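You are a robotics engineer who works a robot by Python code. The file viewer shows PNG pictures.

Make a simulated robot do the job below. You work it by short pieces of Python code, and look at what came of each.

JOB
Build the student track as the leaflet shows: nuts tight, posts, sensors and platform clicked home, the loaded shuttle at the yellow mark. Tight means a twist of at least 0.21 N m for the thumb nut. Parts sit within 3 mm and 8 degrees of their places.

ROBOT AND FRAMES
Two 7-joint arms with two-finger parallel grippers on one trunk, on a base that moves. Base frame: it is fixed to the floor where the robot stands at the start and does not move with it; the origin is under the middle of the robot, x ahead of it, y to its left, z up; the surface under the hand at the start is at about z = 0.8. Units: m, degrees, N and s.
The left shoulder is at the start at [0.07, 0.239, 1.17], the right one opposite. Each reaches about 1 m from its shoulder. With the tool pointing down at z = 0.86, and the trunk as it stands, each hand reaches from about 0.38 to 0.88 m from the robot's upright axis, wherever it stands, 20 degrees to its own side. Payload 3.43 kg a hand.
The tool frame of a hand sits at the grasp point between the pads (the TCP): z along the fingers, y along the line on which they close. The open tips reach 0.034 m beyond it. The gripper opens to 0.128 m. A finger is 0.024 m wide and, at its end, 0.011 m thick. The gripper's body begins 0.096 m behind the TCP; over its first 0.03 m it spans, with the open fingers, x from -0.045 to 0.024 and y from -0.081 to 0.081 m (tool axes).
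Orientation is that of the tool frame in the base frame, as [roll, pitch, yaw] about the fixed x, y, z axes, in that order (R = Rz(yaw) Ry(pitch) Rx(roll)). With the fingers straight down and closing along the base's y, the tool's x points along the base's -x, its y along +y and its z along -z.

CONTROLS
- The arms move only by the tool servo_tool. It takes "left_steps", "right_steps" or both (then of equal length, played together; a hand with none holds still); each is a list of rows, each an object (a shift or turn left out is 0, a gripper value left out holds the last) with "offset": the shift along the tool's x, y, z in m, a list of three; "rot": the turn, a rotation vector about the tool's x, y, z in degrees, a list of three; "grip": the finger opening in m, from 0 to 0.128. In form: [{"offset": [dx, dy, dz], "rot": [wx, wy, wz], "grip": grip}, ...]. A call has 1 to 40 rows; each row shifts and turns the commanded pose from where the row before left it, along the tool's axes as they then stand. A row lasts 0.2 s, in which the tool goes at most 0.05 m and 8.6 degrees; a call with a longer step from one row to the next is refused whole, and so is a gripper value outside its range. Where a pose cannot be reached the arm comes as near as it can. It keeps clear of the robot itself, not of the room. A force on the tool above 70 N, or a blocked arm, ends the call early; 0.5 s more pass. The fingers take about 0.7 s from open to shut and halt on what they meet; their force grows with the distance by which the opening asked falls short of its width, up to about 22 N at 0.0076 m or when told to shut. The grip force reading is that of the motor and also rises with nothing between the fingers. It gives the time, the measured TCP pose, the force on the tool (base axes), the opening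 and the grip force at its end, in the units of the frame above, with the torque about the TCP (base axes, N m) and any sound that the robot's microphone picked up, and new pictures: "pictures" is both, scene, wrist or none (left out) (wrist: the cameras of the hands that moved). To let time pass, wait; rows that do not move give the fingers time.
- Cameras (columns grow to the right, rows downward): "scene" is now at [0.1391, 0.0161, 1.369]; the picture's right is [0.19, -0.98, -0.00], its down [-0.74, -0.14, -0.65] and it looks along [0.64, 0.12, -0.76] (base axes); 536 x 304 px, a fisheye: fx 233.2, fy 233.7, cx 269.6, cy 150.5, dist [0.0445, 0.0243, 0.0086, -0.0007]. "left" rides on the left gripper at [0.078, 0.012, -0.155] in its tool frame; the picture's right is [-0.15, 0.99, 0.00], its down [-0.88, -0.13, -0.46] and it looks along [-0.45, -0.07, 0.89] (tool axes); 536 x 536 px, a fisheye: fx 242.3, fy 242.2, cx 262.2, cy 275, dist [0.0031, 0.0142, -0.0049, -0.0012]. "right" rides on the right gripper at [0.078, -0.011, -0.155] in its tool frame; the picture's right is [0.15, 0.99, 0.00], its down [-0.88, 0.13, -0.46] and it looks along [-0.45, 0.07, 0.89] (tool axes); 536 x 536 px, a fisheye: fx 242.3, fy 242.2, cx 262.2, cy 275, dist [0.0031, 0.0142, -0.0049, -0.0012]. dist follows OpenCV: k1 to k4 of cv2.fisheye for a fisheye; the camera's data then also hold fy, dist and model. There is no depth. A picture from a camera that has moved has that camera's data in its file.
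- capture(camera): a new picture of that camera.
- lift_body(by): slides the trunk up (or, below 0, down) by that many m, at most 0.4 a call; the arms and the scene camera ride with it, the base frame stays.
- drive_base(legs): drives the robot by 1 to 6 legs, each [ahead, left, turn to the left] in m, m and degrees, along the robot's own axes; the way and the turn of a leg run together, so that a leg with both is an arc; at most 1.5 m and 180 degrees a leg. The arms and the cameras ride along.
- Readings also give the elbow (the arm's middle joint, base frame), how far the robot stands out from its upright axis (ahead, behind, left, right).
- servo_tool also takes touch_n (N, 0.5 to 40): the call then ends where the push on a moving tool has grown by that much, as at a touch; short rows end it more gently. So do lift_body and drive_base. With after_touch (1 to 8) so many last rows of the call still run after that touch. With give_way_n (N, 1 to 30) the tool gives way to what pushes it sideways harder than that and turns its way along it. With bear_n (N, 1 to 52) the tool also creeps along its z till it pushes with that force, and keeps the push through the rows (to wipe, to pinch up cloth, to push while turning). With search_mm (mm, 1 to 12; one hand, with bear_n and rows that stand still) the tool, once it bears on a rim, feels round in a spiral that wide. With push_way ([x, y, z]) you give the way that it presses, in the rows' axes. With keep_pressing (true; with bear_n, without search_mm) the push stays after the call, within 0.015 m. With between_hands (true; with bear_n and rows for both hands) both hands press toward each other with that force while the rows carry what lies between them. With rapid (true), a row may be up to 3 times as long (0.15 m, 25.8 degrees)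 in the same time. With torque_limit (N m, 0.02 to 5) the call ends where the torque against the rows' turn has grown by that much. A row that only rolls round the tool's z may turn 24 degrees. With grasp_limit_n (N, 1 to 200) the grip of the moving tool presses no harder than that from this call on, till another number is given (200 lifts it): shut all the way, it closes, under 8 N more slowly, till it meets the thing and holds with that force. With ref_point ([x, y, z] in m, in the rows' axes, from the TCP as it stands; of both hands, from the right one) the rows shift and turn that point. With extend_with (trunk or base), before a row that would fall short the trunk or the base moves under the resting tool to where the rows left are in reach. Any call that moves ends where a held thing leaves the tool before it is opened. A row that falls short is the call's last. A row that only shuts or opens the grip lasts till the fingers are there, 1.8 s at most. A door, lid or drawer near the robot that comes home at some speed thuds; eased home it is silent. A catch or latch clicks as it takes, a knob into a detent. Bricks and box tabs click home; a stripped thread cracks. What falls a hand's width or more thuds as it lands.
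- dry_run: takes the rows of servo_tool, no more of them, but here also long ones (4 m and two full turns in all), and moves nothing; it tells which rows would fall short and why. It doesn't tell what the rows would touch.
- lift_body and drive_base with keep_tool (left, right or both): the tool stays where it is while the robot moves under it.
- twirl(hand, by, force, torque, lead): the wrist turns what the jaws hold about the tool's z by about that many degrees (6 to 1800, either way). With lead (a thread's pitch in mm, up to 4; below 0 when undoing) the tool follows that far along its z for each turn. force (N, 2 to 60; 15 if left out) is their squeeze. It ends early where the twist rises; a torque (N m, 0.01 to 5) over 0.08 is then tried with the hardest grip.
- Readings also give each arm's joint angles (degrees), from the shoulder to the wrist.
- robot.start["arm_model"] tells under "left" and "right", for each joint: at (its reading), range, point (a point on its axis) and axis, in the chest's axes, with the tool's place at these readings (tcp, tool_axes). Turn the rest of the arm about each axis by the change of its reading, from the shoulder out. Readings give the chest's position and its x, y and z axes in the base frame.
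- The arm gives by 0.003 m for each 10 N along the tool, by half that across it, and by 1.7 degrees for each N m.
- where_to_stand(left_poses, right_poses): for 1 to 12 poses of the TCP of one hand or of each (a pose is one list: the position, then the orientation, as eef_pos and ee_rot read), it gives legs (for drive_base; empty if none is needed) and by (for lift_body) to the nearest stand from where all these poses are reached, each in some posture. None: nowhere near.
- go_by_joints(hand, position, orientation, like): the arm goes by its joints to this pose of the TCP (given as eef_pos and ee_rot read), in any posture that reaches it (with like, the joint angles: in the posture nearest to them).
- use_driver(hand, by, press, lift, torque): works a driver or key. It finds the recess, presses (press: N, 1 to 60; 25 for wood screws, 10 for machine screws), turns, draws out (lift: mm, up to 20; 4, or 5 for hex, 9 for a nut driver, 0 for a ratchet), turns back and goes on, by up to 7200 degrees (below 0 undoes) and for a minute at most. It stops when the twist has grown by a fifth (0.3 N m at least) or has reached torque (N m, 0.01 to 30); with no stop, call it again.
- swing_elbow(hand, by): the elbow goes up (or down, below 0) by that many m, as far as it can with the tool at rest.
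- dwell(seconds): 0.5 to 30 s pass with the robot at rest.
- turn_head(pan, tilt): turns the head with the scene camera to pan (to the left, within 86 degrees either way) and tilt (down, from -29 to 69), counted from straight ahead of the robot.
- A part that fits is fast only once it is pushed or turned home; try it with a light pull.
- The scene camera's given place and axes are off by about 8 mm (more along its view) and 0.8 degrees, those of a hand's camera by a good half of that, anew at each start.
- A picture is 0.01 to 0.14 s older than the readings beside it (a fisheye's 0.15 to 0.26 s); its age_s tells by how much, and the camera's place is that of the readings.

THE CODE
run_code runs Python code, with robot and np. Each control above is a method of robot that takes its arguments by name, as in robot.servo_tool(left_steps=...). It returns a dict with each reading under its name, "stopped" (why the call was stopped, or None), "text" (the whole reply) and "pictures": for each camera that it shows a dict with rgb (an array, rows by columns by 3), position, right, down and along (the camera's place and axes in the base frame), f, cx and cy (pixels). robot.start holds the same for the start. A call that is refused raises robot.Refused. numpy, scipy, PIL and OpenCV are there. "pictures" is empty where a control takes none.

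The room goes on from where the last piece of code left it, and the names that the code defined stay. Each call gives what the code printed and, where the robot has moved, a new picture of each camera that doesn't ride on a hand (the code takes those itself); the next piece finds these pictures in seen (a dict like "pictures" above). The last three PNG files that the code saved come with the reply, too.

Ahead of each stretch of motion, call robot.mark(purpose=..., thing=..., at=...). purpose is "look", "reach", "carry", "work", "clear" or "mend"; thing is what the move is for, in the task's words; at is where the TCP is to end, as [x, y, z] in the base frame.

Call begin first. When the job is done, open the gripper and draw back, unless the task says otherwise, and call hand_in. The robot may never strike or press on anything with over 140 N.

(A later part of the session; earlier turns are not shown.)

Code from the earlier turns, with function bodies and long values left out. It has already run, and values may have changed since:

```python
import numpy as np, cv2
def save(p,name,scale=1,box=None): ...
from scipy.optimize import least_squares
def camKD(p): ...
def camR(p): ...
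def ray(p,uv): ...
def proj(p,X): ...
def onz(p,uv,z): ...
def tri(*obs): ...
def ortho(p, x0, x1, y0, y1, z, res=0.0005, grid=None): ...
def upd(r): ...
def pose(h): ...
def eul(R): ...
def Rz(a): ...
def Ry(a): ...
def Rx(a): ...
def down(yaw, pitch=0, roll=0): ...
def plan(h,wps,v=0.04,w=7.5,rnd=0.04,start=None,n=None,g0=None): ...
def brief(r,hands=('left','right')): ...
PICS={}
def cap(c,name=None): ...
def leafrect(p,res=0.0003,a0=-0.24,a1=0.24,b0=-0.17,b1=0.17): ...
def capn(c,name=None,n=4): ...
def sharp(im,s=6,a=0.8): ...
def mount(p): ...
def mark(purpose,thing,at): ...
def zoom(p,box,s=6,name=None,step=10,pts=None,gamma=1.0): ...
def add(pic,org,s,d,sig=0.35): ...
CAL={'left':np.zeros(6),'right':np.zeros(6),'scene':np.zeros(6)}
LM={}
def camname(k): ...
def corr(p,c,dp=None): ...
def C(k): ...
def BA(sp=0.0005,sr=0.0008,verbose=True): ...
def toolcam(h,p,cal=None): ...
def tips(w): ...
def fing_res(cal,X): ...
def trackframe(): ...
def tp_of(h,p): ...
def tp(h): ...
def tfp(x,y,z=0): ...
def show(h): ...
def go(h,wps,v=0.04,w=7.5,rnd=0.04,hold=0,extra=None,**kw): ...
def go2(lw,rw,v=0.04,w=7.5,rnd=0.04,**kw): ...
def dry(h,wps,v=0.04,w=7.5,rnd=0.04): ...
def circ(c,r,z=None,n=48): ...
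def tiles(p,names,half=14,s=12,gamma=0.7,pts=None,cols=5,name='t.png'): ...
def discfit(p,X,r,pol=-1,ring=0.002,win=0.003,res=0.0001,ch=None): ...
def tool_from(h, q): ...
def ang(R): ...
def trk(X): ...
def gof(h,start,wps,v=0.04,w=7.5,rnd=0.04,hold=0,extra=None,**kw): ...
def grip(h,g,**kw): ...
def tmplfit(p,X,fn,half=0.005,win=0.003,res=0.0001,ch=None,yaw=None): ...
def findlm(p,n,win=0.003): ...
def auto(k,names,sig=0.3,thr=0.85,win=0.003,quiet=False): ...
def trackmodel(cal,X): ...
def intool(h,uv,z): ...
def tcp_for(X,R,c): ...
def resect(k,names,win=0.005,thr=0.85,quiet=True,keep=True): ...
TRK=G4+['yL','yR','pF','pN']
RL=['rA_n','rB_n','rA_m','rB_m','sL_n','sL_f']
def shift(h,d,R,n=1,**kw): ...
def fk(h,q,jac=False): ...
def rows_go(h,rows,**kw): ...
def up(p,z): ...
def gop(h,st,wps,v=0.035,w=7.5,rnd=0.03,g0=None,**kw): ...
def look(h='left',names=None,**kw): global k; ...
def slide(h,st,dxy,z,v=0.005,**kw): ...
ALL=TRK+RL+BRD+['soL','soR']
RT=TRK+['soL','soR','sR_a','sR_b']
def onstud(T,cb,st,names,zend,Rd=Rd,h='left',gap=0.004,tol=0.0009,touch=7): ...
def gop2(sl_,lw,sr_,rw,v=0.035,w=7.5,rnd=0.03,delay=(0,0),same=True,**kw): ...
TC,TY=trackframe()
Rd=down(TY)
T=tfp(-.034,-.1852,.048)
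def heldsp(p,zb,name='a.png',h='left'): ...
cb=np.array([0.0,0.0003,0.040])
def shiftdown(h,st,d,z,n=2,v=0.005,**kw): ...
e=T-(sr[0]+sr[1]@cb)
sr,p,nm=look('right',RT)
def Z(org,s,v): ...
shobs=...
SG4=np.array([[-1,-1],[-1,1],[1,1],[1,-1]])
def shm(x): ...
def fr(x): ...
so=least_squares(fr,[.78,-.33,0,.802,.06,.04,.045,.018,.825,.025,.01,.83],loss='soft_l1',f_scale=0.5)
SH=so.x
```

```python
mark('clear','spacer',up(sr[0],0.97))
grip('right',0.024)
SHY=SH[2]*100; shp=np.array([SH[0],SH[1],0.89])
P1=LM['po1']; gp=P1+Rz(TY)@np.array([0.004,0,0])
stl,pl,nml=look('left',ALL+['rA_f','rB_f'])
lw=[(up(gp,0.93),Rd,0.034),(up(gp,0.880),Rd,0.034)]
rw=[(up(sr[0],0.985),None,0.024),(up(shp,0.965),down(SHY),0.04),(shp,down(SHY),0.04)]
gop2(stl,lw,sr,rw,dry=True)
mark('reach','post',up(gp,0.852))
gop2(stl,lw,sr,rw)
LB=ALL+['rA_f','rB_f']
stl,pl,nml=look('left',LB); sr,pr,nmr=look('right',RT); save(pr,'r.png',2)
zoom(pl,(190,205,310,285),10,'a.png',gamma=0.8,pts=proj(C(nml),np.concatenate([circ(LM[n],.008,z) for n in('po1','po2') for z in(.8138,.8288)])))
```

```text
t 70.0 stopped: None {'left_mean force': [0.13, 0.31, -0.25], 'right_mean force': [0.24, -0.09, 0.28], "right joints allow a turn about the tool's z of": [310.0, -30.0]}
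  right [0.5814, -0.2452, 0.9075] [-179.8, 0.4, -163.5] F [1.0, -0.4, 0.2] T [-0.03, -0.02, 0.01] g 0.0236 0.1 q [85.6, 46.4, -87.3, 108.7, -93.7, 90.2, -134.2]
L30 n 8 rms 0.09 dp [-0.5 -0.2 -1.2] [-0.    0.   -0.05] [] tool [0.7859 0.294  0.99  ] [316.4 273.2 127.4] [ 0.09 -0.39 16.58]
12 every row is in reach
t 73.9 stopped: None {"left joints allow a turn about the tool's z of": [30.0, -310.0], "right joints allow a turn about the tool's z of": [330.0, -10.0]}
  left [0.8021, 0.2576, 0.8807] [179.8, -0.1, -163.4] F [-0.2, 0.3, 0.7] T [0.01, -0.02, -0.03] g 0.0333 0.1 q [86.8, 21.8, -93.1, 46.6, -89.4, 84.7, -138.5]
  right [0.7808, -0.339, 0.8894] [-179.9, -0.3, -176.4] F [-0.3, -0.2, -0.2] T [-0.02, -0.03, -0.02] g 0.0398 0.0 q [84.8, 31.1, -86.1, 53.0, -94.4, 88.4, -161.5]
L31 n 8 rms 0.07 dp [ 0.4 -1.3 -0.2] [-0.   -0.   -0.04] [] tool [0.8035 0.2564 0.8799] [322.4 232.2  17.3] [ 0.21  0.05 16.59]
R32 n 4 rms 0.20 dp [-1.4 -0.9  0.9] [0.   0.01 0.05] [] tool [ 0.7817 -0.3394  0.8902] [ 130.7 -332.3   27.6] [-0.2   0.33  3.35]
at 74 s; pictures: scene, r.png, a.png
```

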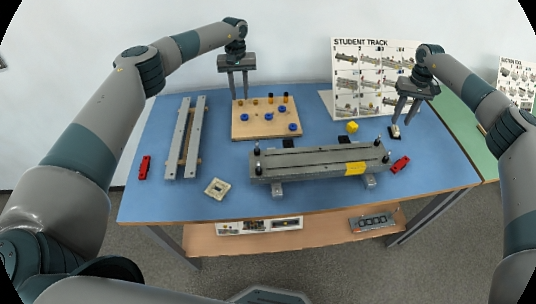

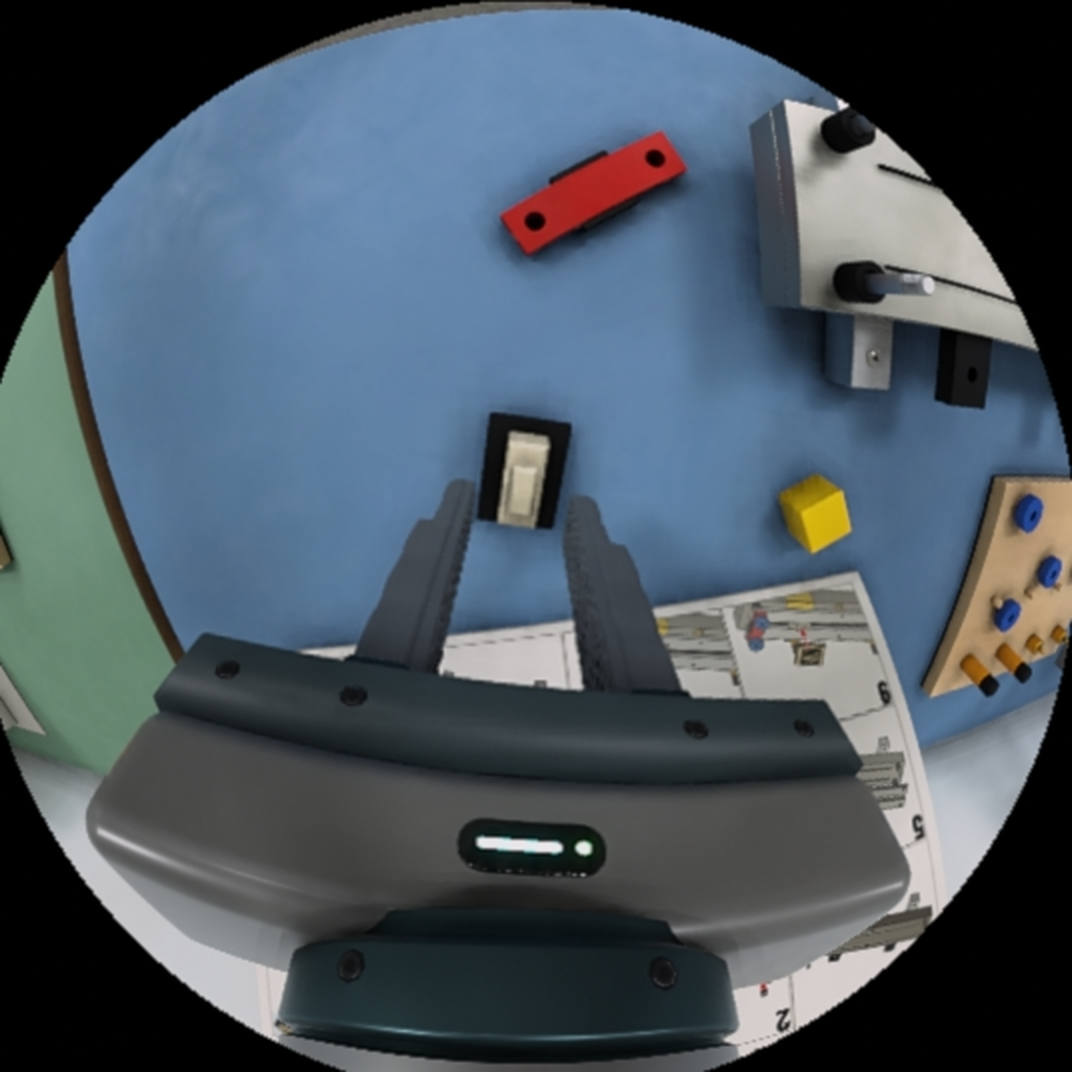

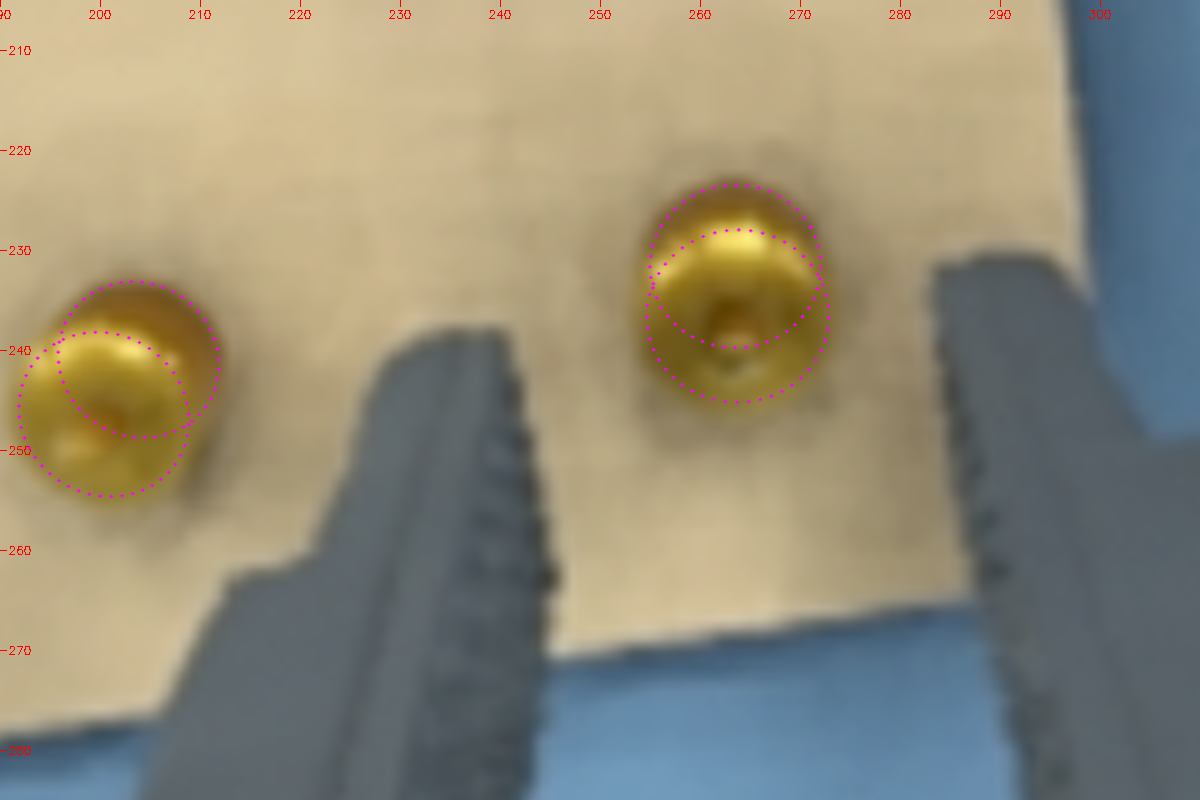

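```python
gop('left',stl,[(up(gp,0.853),Rd)],v=0.012)
stg,pg,nmg=look('left',LB); print('post in tool',stg[1].T@(up(P1,.8138)-stg[0]))
grip('left',0.0)
pg2=capn('left','Lpg1')
HF=tfp(.034,0,-.0016); mark('carry','post',up(HF,0.900))
cb=stg[1].T@(up(P1,.8138)-stg[0]); cb[1]=-0.0003
tg=tcp_for(HF,Rd,cb)
gop('left',stg,[(up(stg[0],0.92),None),(up(tfp(.15,.10),0.975),None),(up(tg,0.965),Rd),(up(tg,0.935),Rd)],rnd=0.025)
st,p,nm=look('left',TRK+RL+['soL','soR']); print(trk(st[0]+st[1]@cb))
tc=toolcam('left',p)
zoom(p,(235,195,295,275),12,'a.png',gamma=0.8,step=5,pts=proj(tc,np.r_[circ(cb,.0085,cb[2]),circ(cb,.0085,cb[2]-.015),circ(cb,.0025,cb[2]+.01)]))
pr=capn('right'); ps=capn('scene'); c_=proj(corr(ps,CAL['scene']),st[0]+st[1]@cb); zoom(ps,(c_[0]-25,c_[1]-25,c_[0]+25,c_[1]+25),14,'b.png'); save(pr,'r.png',2)
```

```text
t 75.2 stopped: None {"left joints allow a turn about the tool's z of": [30.0, -310.0]}
  left [0.8022, 0.26, 0.854] [-179.7, 0.2, -163.4] F [0.9, 0.1, 0.3] T [0.01, 0.0, 0.0] g 0.0333 0.0 q [84.7, 21.9, -93.2, 46.2, -90.0, 82.2, -139.0]
L33 n 6 rms 0.11 dp [-0.4 -1.4  1.8] [-0.03 -0.   -0.08] [] tool [0.8029 0.2595 0.8541] [322.7 235.3  -8.4] [-0.27 -0.29 16.6 ]
post in tool [ 0.0041 -0.0021  0.0403]
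t 75.7 stopped: None {'left_mean force': [0.65, -1.37, 0.57], 'right_mean force': [0.08, 0.02, 0.33], "left joints allow a turn about the tool's z of": [30.0, -310.0]}
  left [0.8029, 0.2594, 0.8536] [-179.7, 0.2, -163.4] F [0.5, -2.4, 1.3] T [-0.07, -0.04, 0.0] g 0.0166 22.1 q [84.7, 22.0, -93.2, 46.3, -89.9, 82.2, -139.0]
t 79.7 stopped: None {"left joints allow a turn about the tool's z of": [80.0, -260.0]}
  left [0.5974, -0.0491, 0.935] [-179.9, -0.1, -163.2] F [-0.4, 0.9, -1.0] T [0.01, 0.01, -0.02] g 0.0166 21.9 q [91.3, 9.4, -92.2, 88.9, -88.8, 87.8, -83.9]
L34 n 10 rms 0.25 dp [ 0.7 -0.4 -0.2] [ 0.01 -0.    0.01] [('soR', [0.4, -0.7])] tool [ 0.5986 -0.0488  0.9351] [38.6 -1.4 72.5] [-0.06  0.14 16.67]
[34.3 -1.8 32.2]
at 80 s; pictures: scene, a.png, b.png, r.png
```

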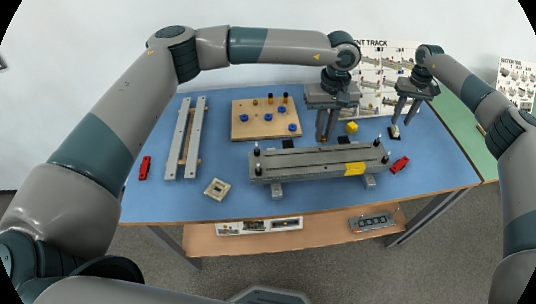

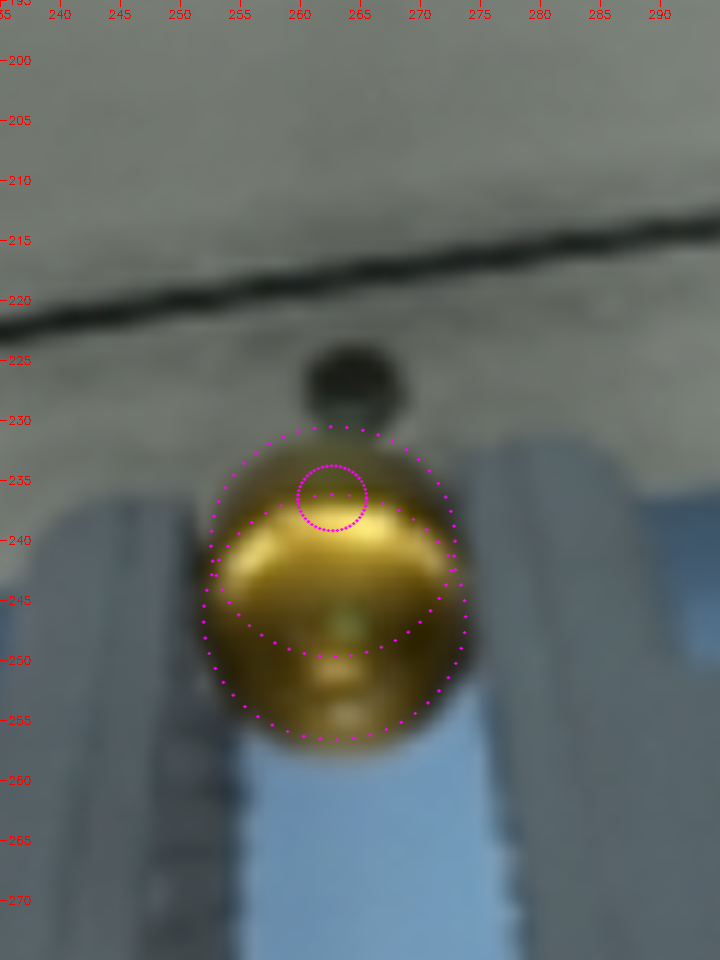

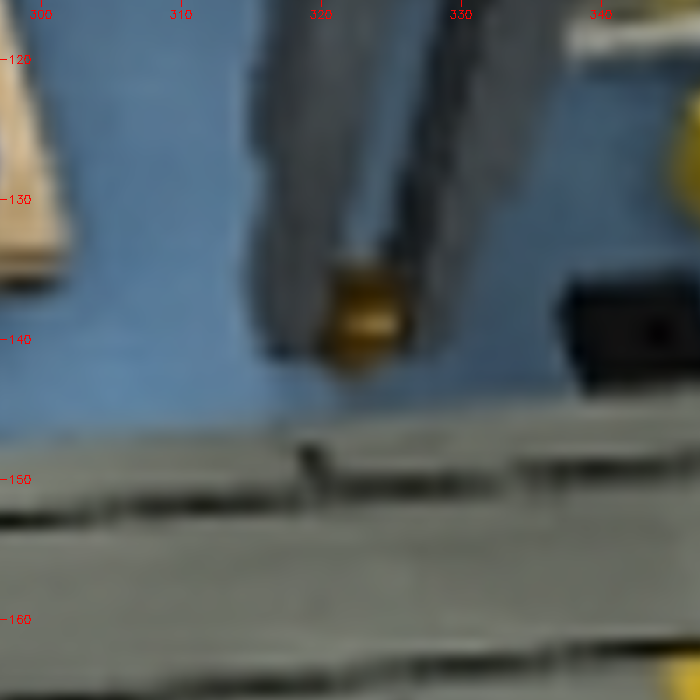

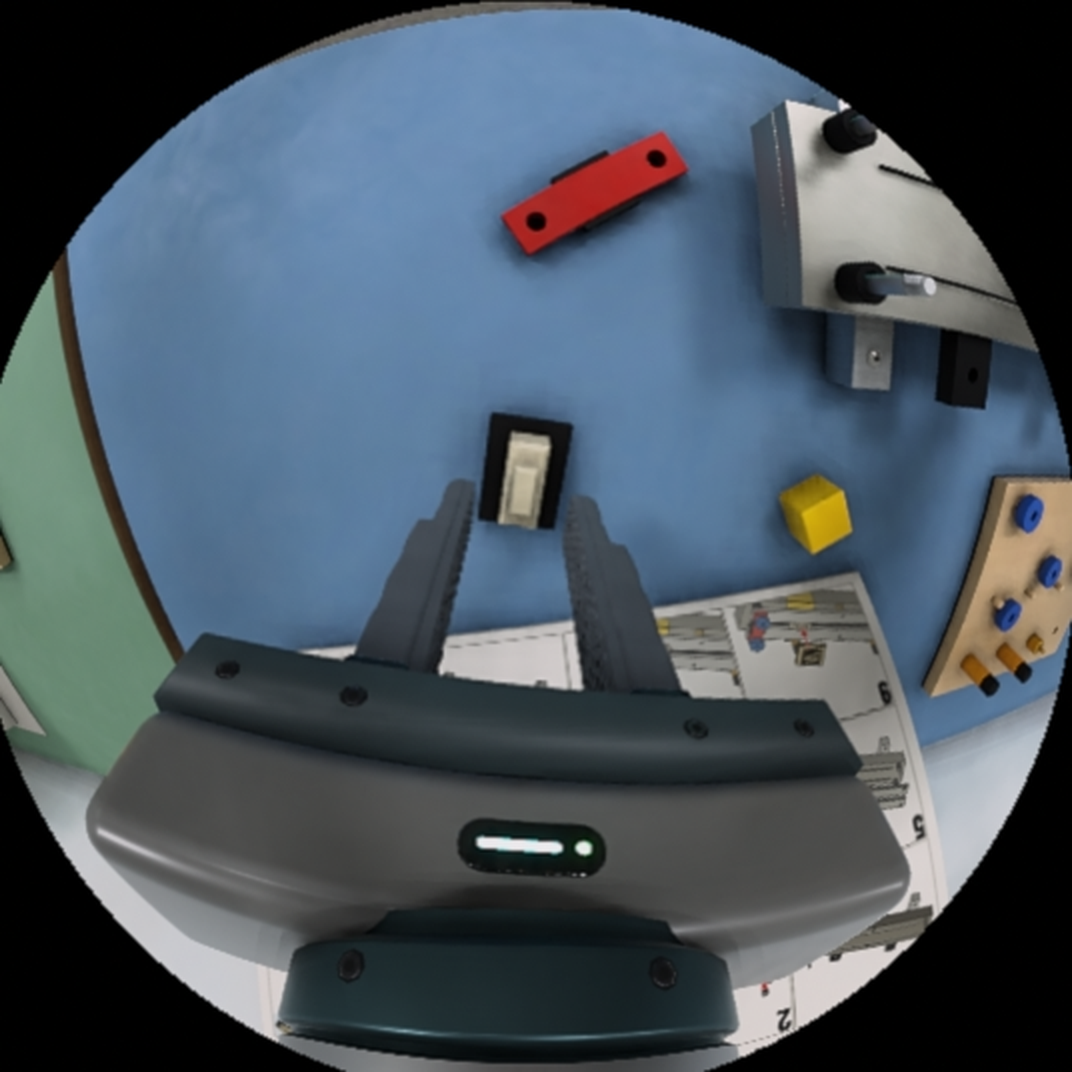

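```python
cb=np.array([0.0032,0.0,0.0403]); LT=TRK+RL+['soL','soR']
e=HF-(st[0]+st[1]@cb); print(e)
gop('left',st,[(st[0]+np.r_[e[:2]*0.6,-0.008],None),(up(st[0]+e*0.6,HF[2]+0.014+cb[2]),None)],v=0.005,rnd=0.003)
st,p,nm=look('left',LT); e=HF-(st[0]+st[1]@cb); print(e*1e3)
zoom(p,(235,195,295,275),12,'a.png',gamma=0.8,step=5,pts=np.r_[proj(tc,np.r_[circ(cb,.0085,cb[2]),circ(cb,.0085,cb[2]-.015)]),proj(C(nm),circ(HF,.0037))])
```

```text
[-0.0016  0.0011 -0.0338]
t 81.2 stopped: None {"left joints allow a turn about the tool's z of": [80.0, -250.0]}
  left [0.5971, -0.0473, 0.9153] [-179.9, -0.2, -163.2] F [1.5, -0.1, -0.7] T [-0.01, 0.01, 0.02] g 0.0166 21.5 q [89.8, 9.6, -93.2, 89.0, -90.3, 86.6, -83.9]
L35 n 7 rms 0.16 dp [0.7 0.5 0.8] [-0.04 -0.    0.06] [] tool [ 0.5983 -0.0473  0.9162] [38.7  0.1 53.7] [-0.01  0.17 16.66]
[ -1.3328  -0.4689 -14.9684]
at 81 s; pictures: scene, a.png
```

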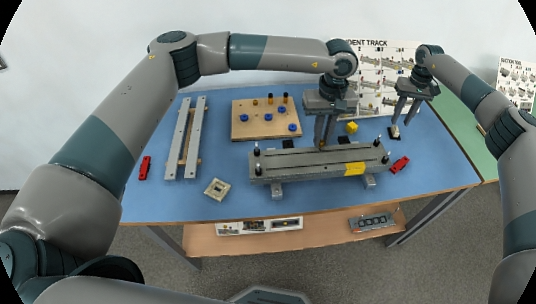

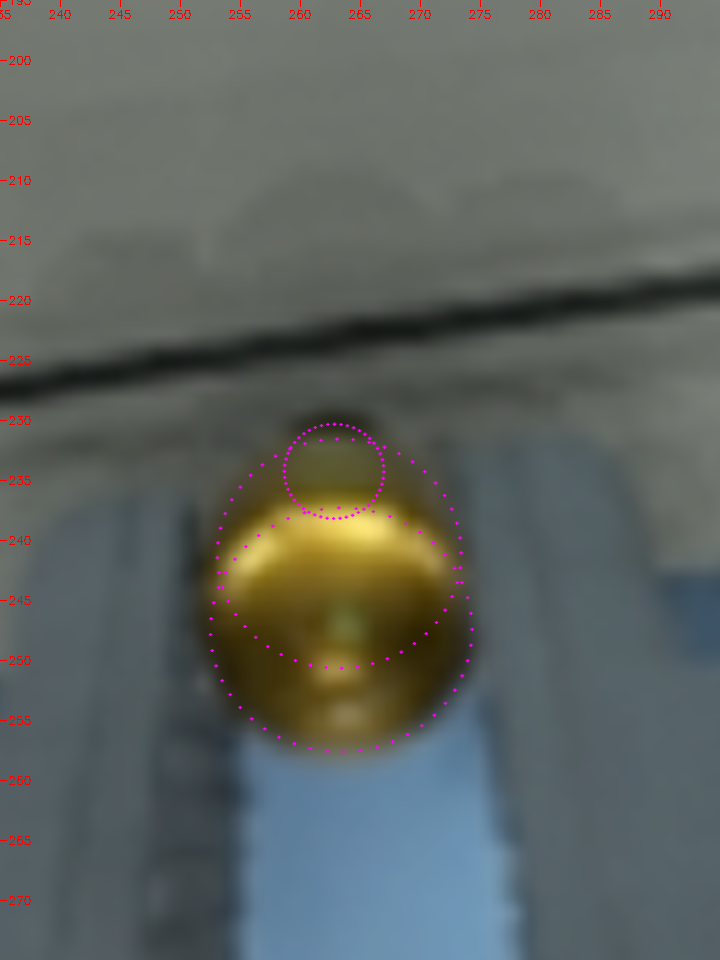

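```python
r=shiftdown('left',st,e,HF[2]-0.002+cb[2],v=0.003,touch_n=4)
st,p,nm=look('left',LT); e=HF-(st[0]+st[1]@cb); print(e*1e3); print(r['text'][-600:])
```

```text
t 84.0 stopped: stopped in row 10 (left hand): the force on the tool changed by as much as was asked; the commanded pose now lies on the row's line, as far along as the tool got {"left joints allow a turn about the tool's z of": [80.0, -260.0], 'heard': 'snap', 'stopped in row 10 (left hand)': "the force on the tool changed by as much as was asked; the commanded pose now lies on the row's line, as far along as the tool got"}
  left [0.5953, -0.0491, 0.9002] [180.0, 0.0, -163.2] F [1.0, -0.6, -0.2] T [0.04, -0.04, 0.03] g 0.0166 22.2 q [88.6, 9.5, -93.9, 89.1, -91.6, 85.7, -83.7]
L36 n 8 rms 0.16 dp [ 0.7  0.7 -1.1] [-0.04  0.01 -0.01] [] tool [ 0.5971 -0.0476  0.8994] [37.5  0.2 36.8] [ 0.05 -0.   16.71]
[-0.2802 -0.2784  1.9224]
84.6, 31.0, -86.1, 52.8, -94.5, 88.2, -161.6]
right_elbow: [0.4543, -0.4296, 1.1462]
left joints allow a turn about the tool's z of: [80.0, -260.0]
trunk travel left (down, up): [-0.658, 0.282]
robot x, y, heading: [0.002, -0.0003, 0.0]
stands out: [0.834, 0.299, 0.341, 0.504]
chest position: [0.0055, -0.0015, 1.1777]
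chest axes: [[1.0, 0.0, -0.0054], [0.0, 1.0, 0.0012], [0.0054, -0.0012, 1.0]]
head pan, tilt: [10.7, 48.9]
heard: snap
stopped in row 10 (left hand): the force on the tool changed by as much as was asked; the commanded pose now lies on the row's line, as far along as the tool got
at 84 s; pictures: scene
```

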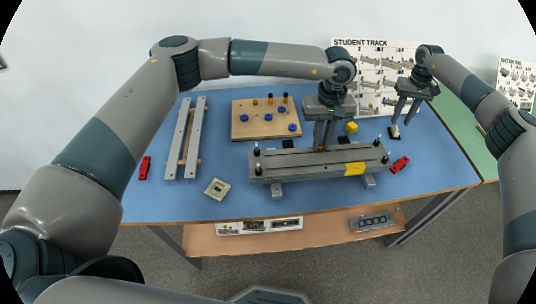

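```python
def zrows(d,n): return [{'offset':[0,0,d/n]}]*n
r=rows_go('left',zrows(-0.005,8),touch_n=3)
st2,p,nm=look('left',LT); print((st2[0]-st[0])*1e3)
zoom(p,(225,195,305,275),10,'a.png',gamma=0.8,step=5,pts=np.r_[proj(tc,np.r_[circ(cb,.0085,cb[2]),circ(cb,.0085,cb[2]-.015)])])
```

```text
t 85.2 stopped: stopped in row 4 (left hand): the force on the tool changed by as much as was asked; the commanded pose now lies on the row's line, as far along as the tool got {"left joints allow a turn about the tool's z of": [80.0, -260.0], 'stopped in row 4 (left hand)': "the force on the tool changed by as much as was asked; the commanded pose now lies on the row's line, as far along as the tool got"}
  left [0.5953, -0.0491, 0.9002] [180.0, -0.1, -163.2] F [-0.3, 1.4, -1.2] T [0.07, 0.0, -0.03] g 0.0166 21.8 q [88.6, 9.5, -93.9, 89.0, -91.5, 85.7, -83.7]
L37 n 8 rms 0.15 dp [ 0.6  0.7 -1.2] [-0.04  0.   -0.01] [] tool [ 0.5972 -0.0476  0.8993] [37.6  0.1 36.7] [ 0.08  0.01 16.7 ]
[ 0.0218 -0.0418 -0.0417]
at 85 s; pictures: scene, a.png
```

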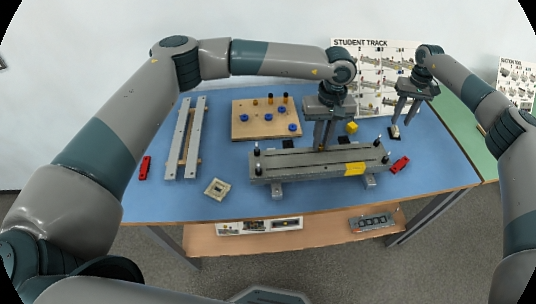

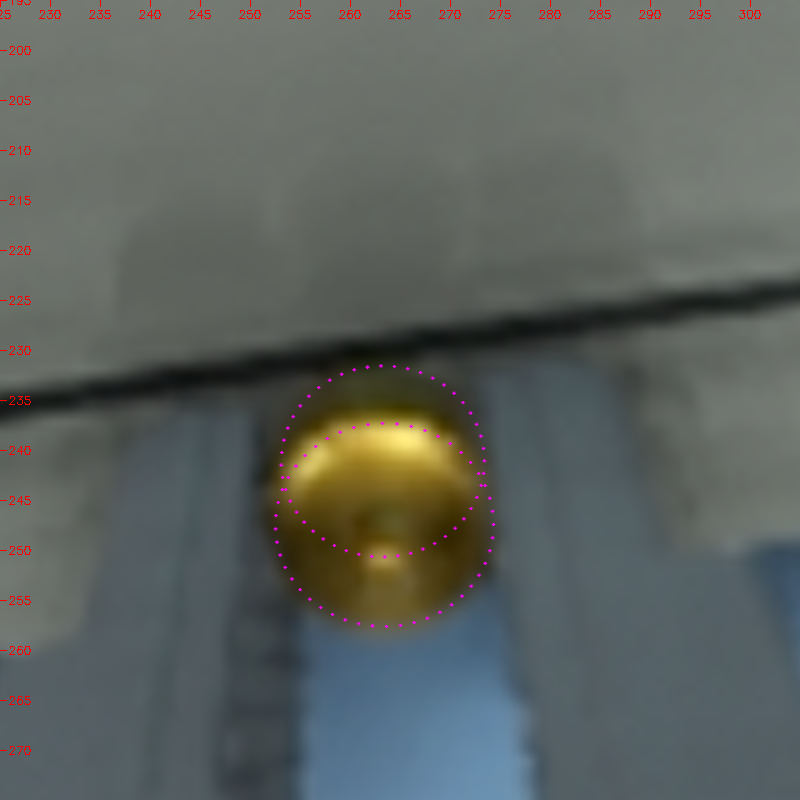

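```python
mark('clear','post',up(st2[0],0.95))
grip('left',0.026)
P2=LM['po2']; gp=P2+Rz(TY)@np.array([-0.004,0,0])
mark('reach','post',up(gp,0.853))
gop('left',st2,[(up(st2[0],0.965),None,0.026),(up(gp,0.955),Rd,0.032),(up(gp,0.880),Rd,0.032)],rnd=0.035)
stl,pl,nml=look('left',LB)
zoom(pl,(190,215,310,295),10,'a.png',gamma=0.8,pts=proj(C(nml),np.concatenate([circ(P2,.0085,z) for z in(.8138,.8288)]))); print(up(gp,.88)-stl[0])
```

```text
t 85.8 stopped: None {'left_mean force': [-0.21, 0.43, -0.27], 'right_mean force': [0.17, 0.22, -0.02], "left joints allow a turn about the tool's z of": [80.0, -260.0]}
  left [0.5953, -0.0495, 0.9003] [179.9, -0.1, -163.3] F [-0.3, 0.6, -0.6] T [0.02, 0.04, 0.0] g 0.0255 0.1 q [88.6, 9.4, -93.9, 88.9, -91.5, 85.8, -83.8]
t 90.3 stopped: None {"left joints allow a turn about the tool's z of": [30.0, -310.0]}
  left [0.8109, 0.1994, 0.8808] [-179.9, -0.2, -163.2] F [-0.7, -0.6, -0.8] T [0.03, 0.01, 0.0] g 0.0319 0.1 q [86.1, 15.6, -91.8, 42.3, -90.3, 85.1, -136.3]
L38 n 7 rms 0.13 dp [-0.6 -0.2 -0.8] [-0.01  0.   -0.04] [] tool [0.811  0.1996 0.8796] [313.3 175.6  17. ] [-0.02  0.18 16.88]
[ 0.0013 -0.0005  0.0004]
at 90 s; pictures: scene, a.png
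```

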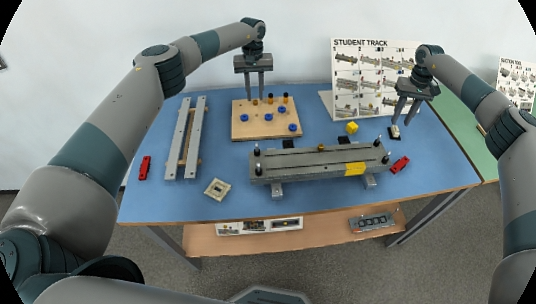

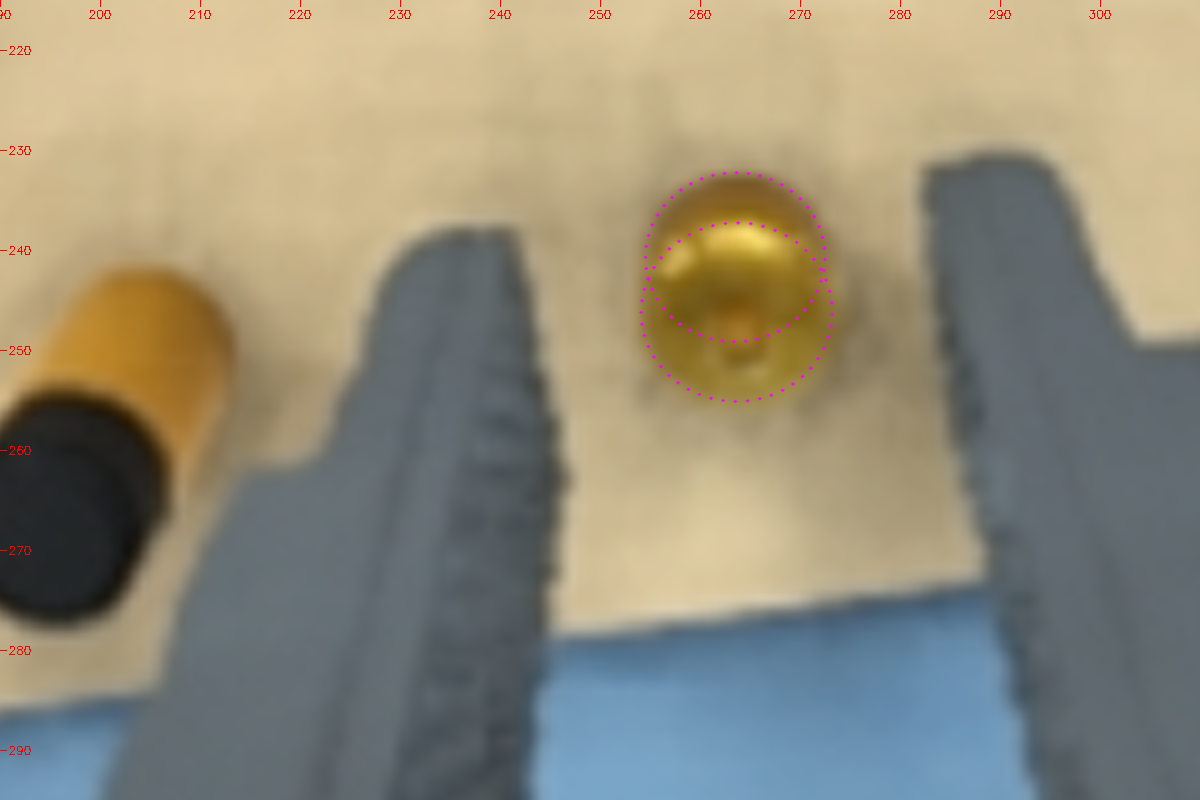

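```python
e=gp-stl[0]
gop('left',stl,[(up(stl[0]+e*0.5,0.8525),stl[1])],v=0.012)
stg,pg,nmg=look('left',LB); cb=stg[1].T@(up(P2,.8138)-stg[0]); print('post in tool',cb)
grip('left',0.0)
HN=tfp(-.034,0,-.0016); mark('carry','post',up(HN,0.900)); cb[1]=0
tg=tcp_for(HN,Rd,cb)
gop('left',stg,[(up(stg[0],0.935),None),(up(tfp(.15,.08),0.975),None),(up(tg,0.965),Rd),(up(tg,0.925),Rd)],rnd=0.025)
st,p,nm=look('left',LT); print(trk(st[0]+st[1]@cb))
zoom(p,(235,205,295,285),12,'a.png',gamma=0.8,step=5,pts=np.r_[proj(tc,np.r_[circ(cb,.0085,cb[2]),circ(cb,.0085,cb[2]-.015)]),proj(C(nm),circ(HN,.0037))])
```

```text
t 91.4 stopped: None {"left joints allow a turn about the tool's z of": [30.0, -310.0]}
  left [0.8092, 0.1978, 0.8539] [-179.9, -0.2, -163.2] F [-0.3, 0.0, -1.1] T [0.03, 0.0, 0.0] g 0.0319 0.1 q [84.1, 14.5, -92.1, 40.1, -90.7, 83.2, -137.4]
L39 n 7 rms 0.11 dp [-0.4 -0.5  2.5] [ 0.   -0.01  0.04] [] tool [0.8116 0.1984 0.8549] [313.5 174.3  -7.7] [-0.04  0.32 16.87]
post in tool [-0.0051  0.0005  0.041 ]
t 92.0 stopped: None {'left_mean force': [0.01, 0.76, 0.55], 'right_mean force': [0.12, 0.02, -0.02], "left joints allow a turn about the tool's z of": [30.0, -310.0]}
  left [0.8101, 0.1988, 0.8539] [180.0, -0.2, -163.2] F [0.9, 0.8, 0.4] T [0.02, -0.02, 0.0] g 0.0169 21.7 q [84.1, 14.5, -92.2, 39.9, -90.8, 83.3, -137.4]
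t 96.6 stopped: None {"left joints allow a turn about the tool's z of": [100.0, -240.0]}
  left [0.5235, -0.0701, 0.9215] [179.8, 0.0, -163.6] F [-0.2, 0.3, 0.0] T [0.0, -0.03, 0.02] g 0.0169 22.3 q [89.3, 8.3, -91.7, 100.5, -91.3, 88.4, -71.2]
L40 n 10 rms 0.13 dp [-0.5 -0.4 -1.3] [ 0.02  0.02 -0.03] [] tool [ 0.5236 -0.0701  0.9218] [-39.3  -0.3  59.2] [ 0.03  0.02 16.39]
[-34.2  -0.3  18.2]
at 97 s; pictures: scene, a.png
```

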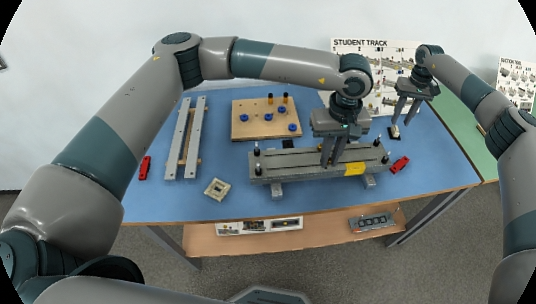

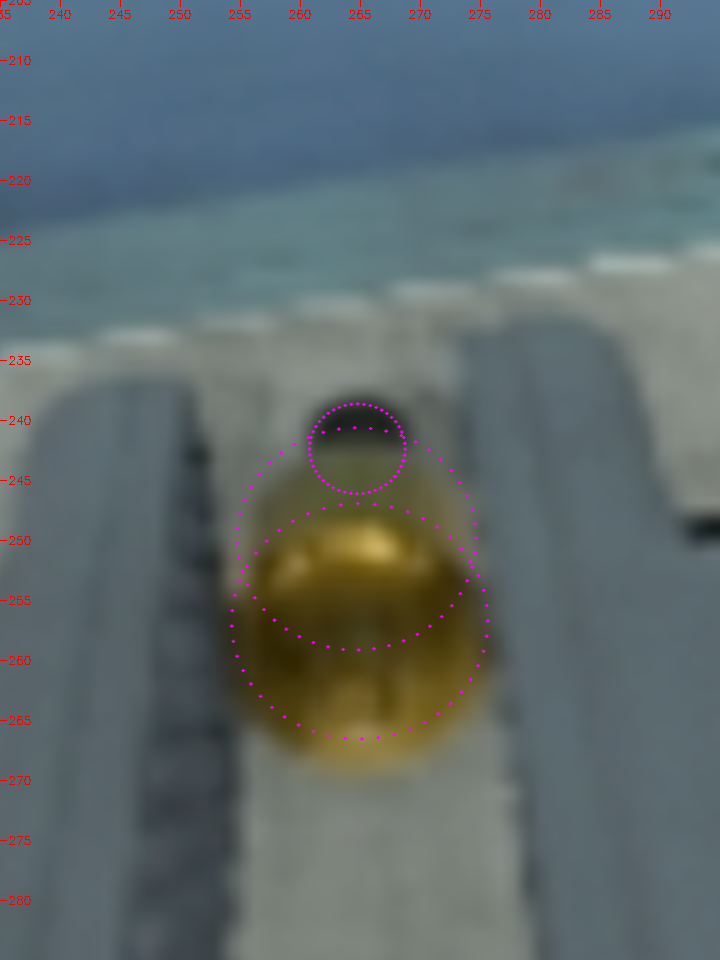

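```python
pp=proj(tc,np.r_[circ(cb,.0085,cb[2]),circ(cb,.0085,cb[2]-.015)])
cb1=np.array([0.0032,0.0,0.0403]); pp1=proj(tc,np.r_[circ(cb1,.0085,cb1[2]),circ(cb1,.0085,cb1[2]-.015)])
a=zoom(pg,(248,232,282,278),14,gamma=0.6,step=5,pts=pp); b=zoom(p,(248,232,282,278),14,gamma=0.6,step=5,pts=pp); c_=zoom(PICS['L34'],(246,222,280,268),14,gamma=0.6,step=5,pts=pp1)
save(np.hstack([a,b,c_]),'a.png')
ps=capn('scene'); q=corr(ps,CAL['scene']); X=st[0]+st[1]@cb; c2=proj(q,X); zoom(ps,(c2[0]-15,c2[1]-15,c2[0]+15,c2[1]+15),24,'b.png',pts=proj(q,[X,X-[0,0,.008],X+[0,0,.015],HN]))
```

```text
at 97 s; pictures: a.png, b.png
```

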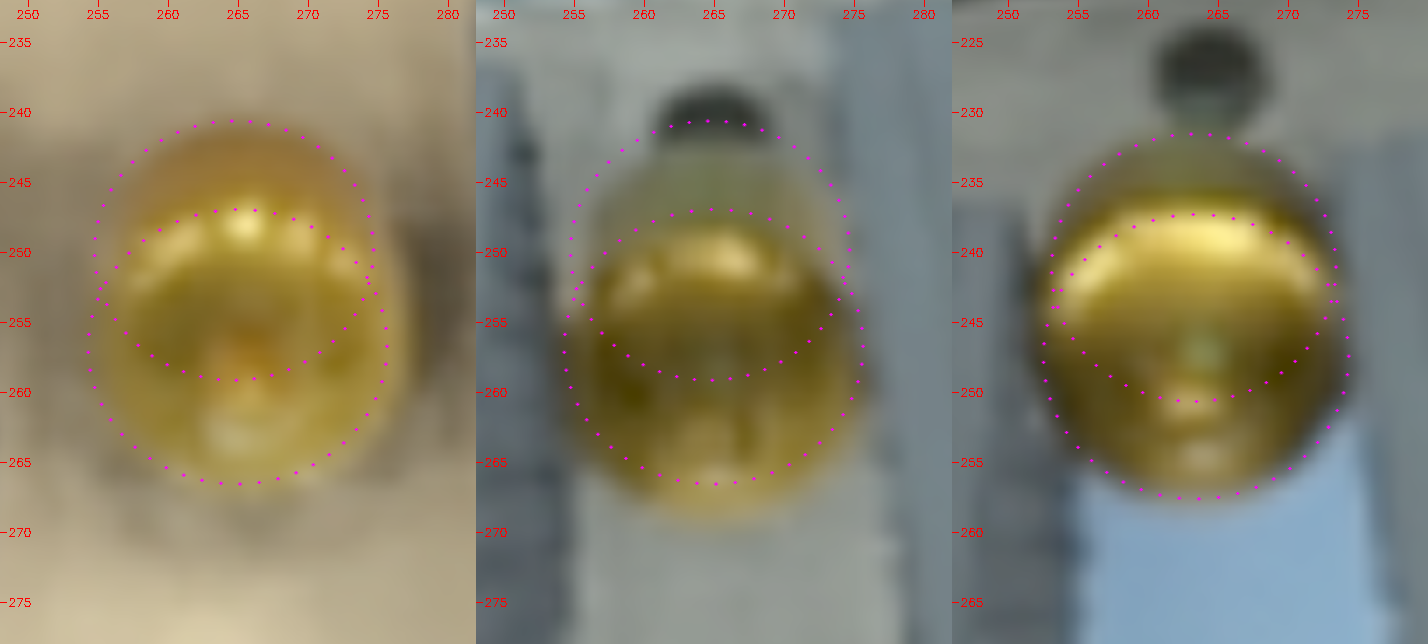

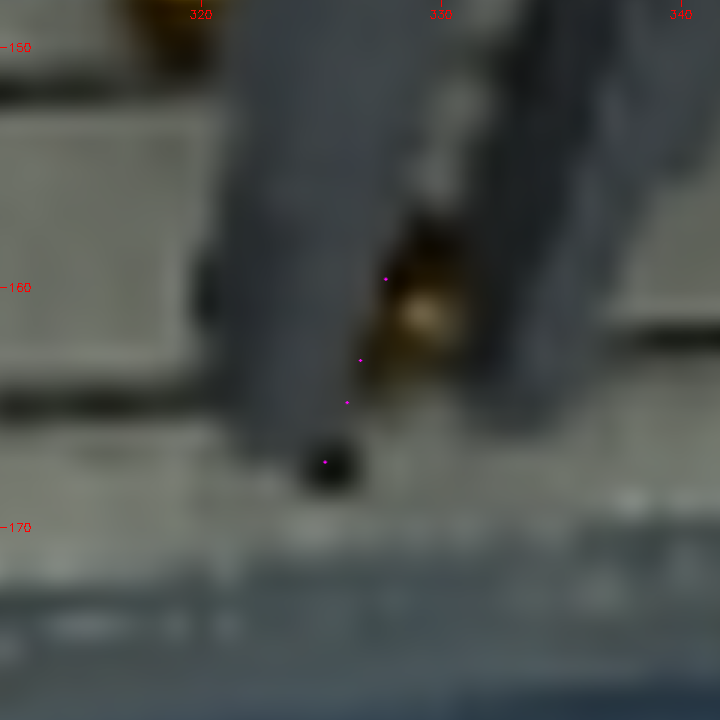

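```python
cb=np.array([-0.0061,0,0.0405]); e=HN-(st[0]+st[1]@cb); print(e)
r=shiftdown('left',st,e*0.8,HN[2]-0.004+cb[2],n=1,v=0.003,touch_n=5)
st,p,nm=look('left',LT); e=HN-(st[0]+st[1]@cb); print(e*1e3)
zoom(p,(235,205,295,285),12,'a.png',gamma=0.8,step=5,pts=np.r_[proj(tc,np.r_[circ(cb,.0085,cb[2]),circ(cb,.0085,cb[2]-.015)]),proj(C(nm),circ(HN,.0037))])
```

```text
[-0.0008  0.0001 -0.0203]
t 99.5 stopped: stopped in row 11 (left hand): the force on the tool changed by as much as was asked; the commanded pose now lies on the row's line, as far along as the tool got {"left joints allow a turn about the tool's z of": [100.0, -250.0], 'heard': 'snap', 'stopped in row 11 (left hand)': "the force on the tool changed by as much as was asked; the commanded pose now lies on the row's line, as far along as the tool got"}
  left [0.5207, -0.0699, 0.8997] [-179.8, -0.1, -163.6] F [-2.1, -2.8, -1.4] T [-0.1, 0.01, -0.01] g 0.0169 22.1 q [87.4, 8.4, -92.9, 100.6, -93.3, 86.9, -71.3]
L41 n 9 rms 0.16 dp [-0.5 -0.2 -0.6] [-0.02  0.01 -0.01] [] tool [ 0.523  -0.0695  0.8993] [-39.8   0.4  36.8] [-0.19  0.22 16.35]
[-0.1143 -0.2861  2.1686]
at 99 s; pictures: scene, a.png
```

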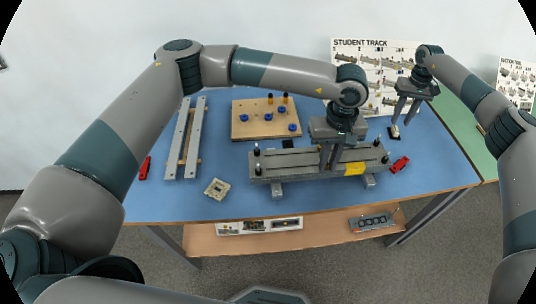

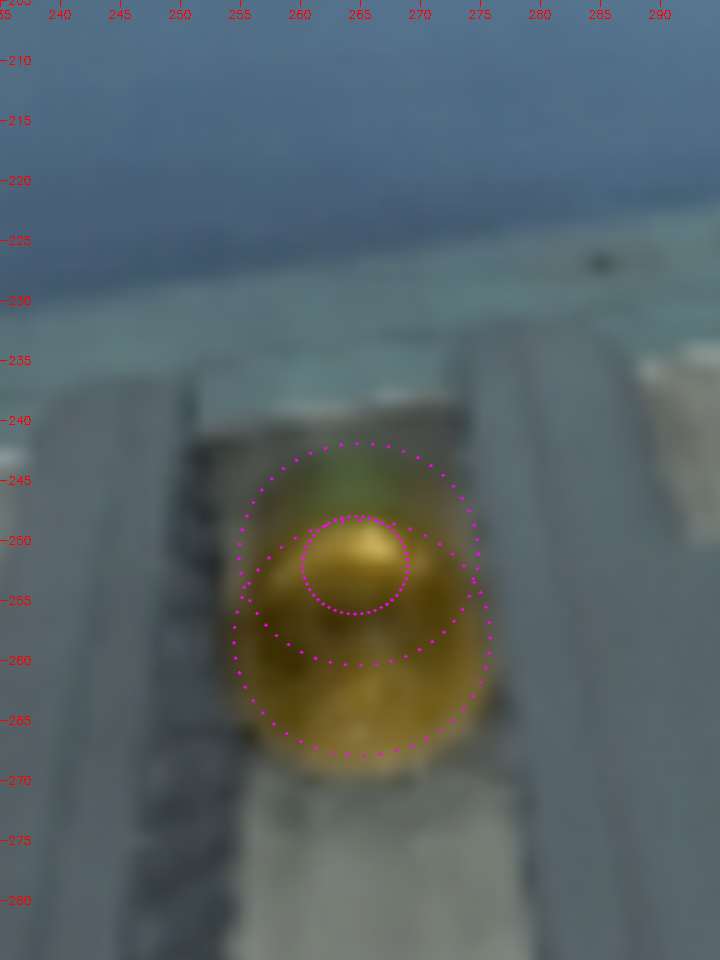

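```python
r=rows_go('left',zrows(-0.005,8),touch_n=3)
st2,p,nm=look('left',LT); print((st2[0]-st[0])*1e3)
def otrk(p,x0,x1,y0,y1,z,res=0.0002,grid=0.01,gamma=0.8,lab=1):
    xs=np.arange(x1,x0,-res); ys=np.arange(y1,y0,-res)
    G=np.stack(np.broadcast_arrays(xs[:,None],ys[None,:],0.),-1)@Rz(TY).T+[TC[0],TC[1],z]
    uv=proj(p,G).astype(np.float32); im=cv2.remap((255*(p['rgb']/255.)**gamma).astype(np.uint8),uv[...,0],uv[...,1],cv2.INTER_CUBIC)
    for x in np.arange(np.ceil(x0/grid)*grid,x1,grid):
        r=int(round((x1-x)/res)); cv2.line(im,(0,r),(8,r),(255,0,0),1); cv2.putText(im,'%d'%round(x*1e3),(10,r+4),0,0.38,(255,0,0),1)
    for y in np.arange(np.ceil(y0/grid)*grid,y1,grid):
        c=int(round((y1-y)/res)); cv2.line(im,(c,0),(c,8),(255,0,0),1); cv2.putText(im,'%d'%round(y*1e3),(c-12,20),0,0.38,(255,0,0),1)
    return im
save(np.hstack([otrk(C('L2'),-.01,.23,.355,.495,.818),otrk(C('L0'),-.01,.23,.355,.495,.818)]),'a.png')
save(np.hstack([otrk(C('L31'),.17,.41,.355,.495,.818),otrk(C('L23'),.17,.41,.355,.495,.818)]),'b.png')
```

```text
t 100.9 stopped: stopped in row 5 (left hand): the force on the tool changed by as much as was asked; the commanded pose now lies on the row's line, as far along as the tool got {"left joints allow a turn about the tool's z of": [100.0, -250.0], 'stopped in row 5 (left hand)': "the force on the tool changed by as much as was asked; the commanded pose now lies on the row's line, as far along as the tool got"}
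  left [0.5207, -0.0699, 0.8997] [-179.7, -0.1, -163.6] F [1.0, -3.5, -0.2] T [-0.08, 0.01, -0.01] g 0.0169 21.7 q [87.4, 8.5, -92.9, 100.7, -93.4, 86.9, -71.2]
L42 n 9 rms 0.18 dp [-0.5 -0.2 -0.7] [-0.01  0.01 -0.  ] [] tool [ 0.523  -0.0695  0.8992] [-39.8   0.4  36.6] [-0.23  0.15 16.35]
[-0.0294  0.0308 -0.1064]
at 101 s; pictures: scene, a.png, b.png
```

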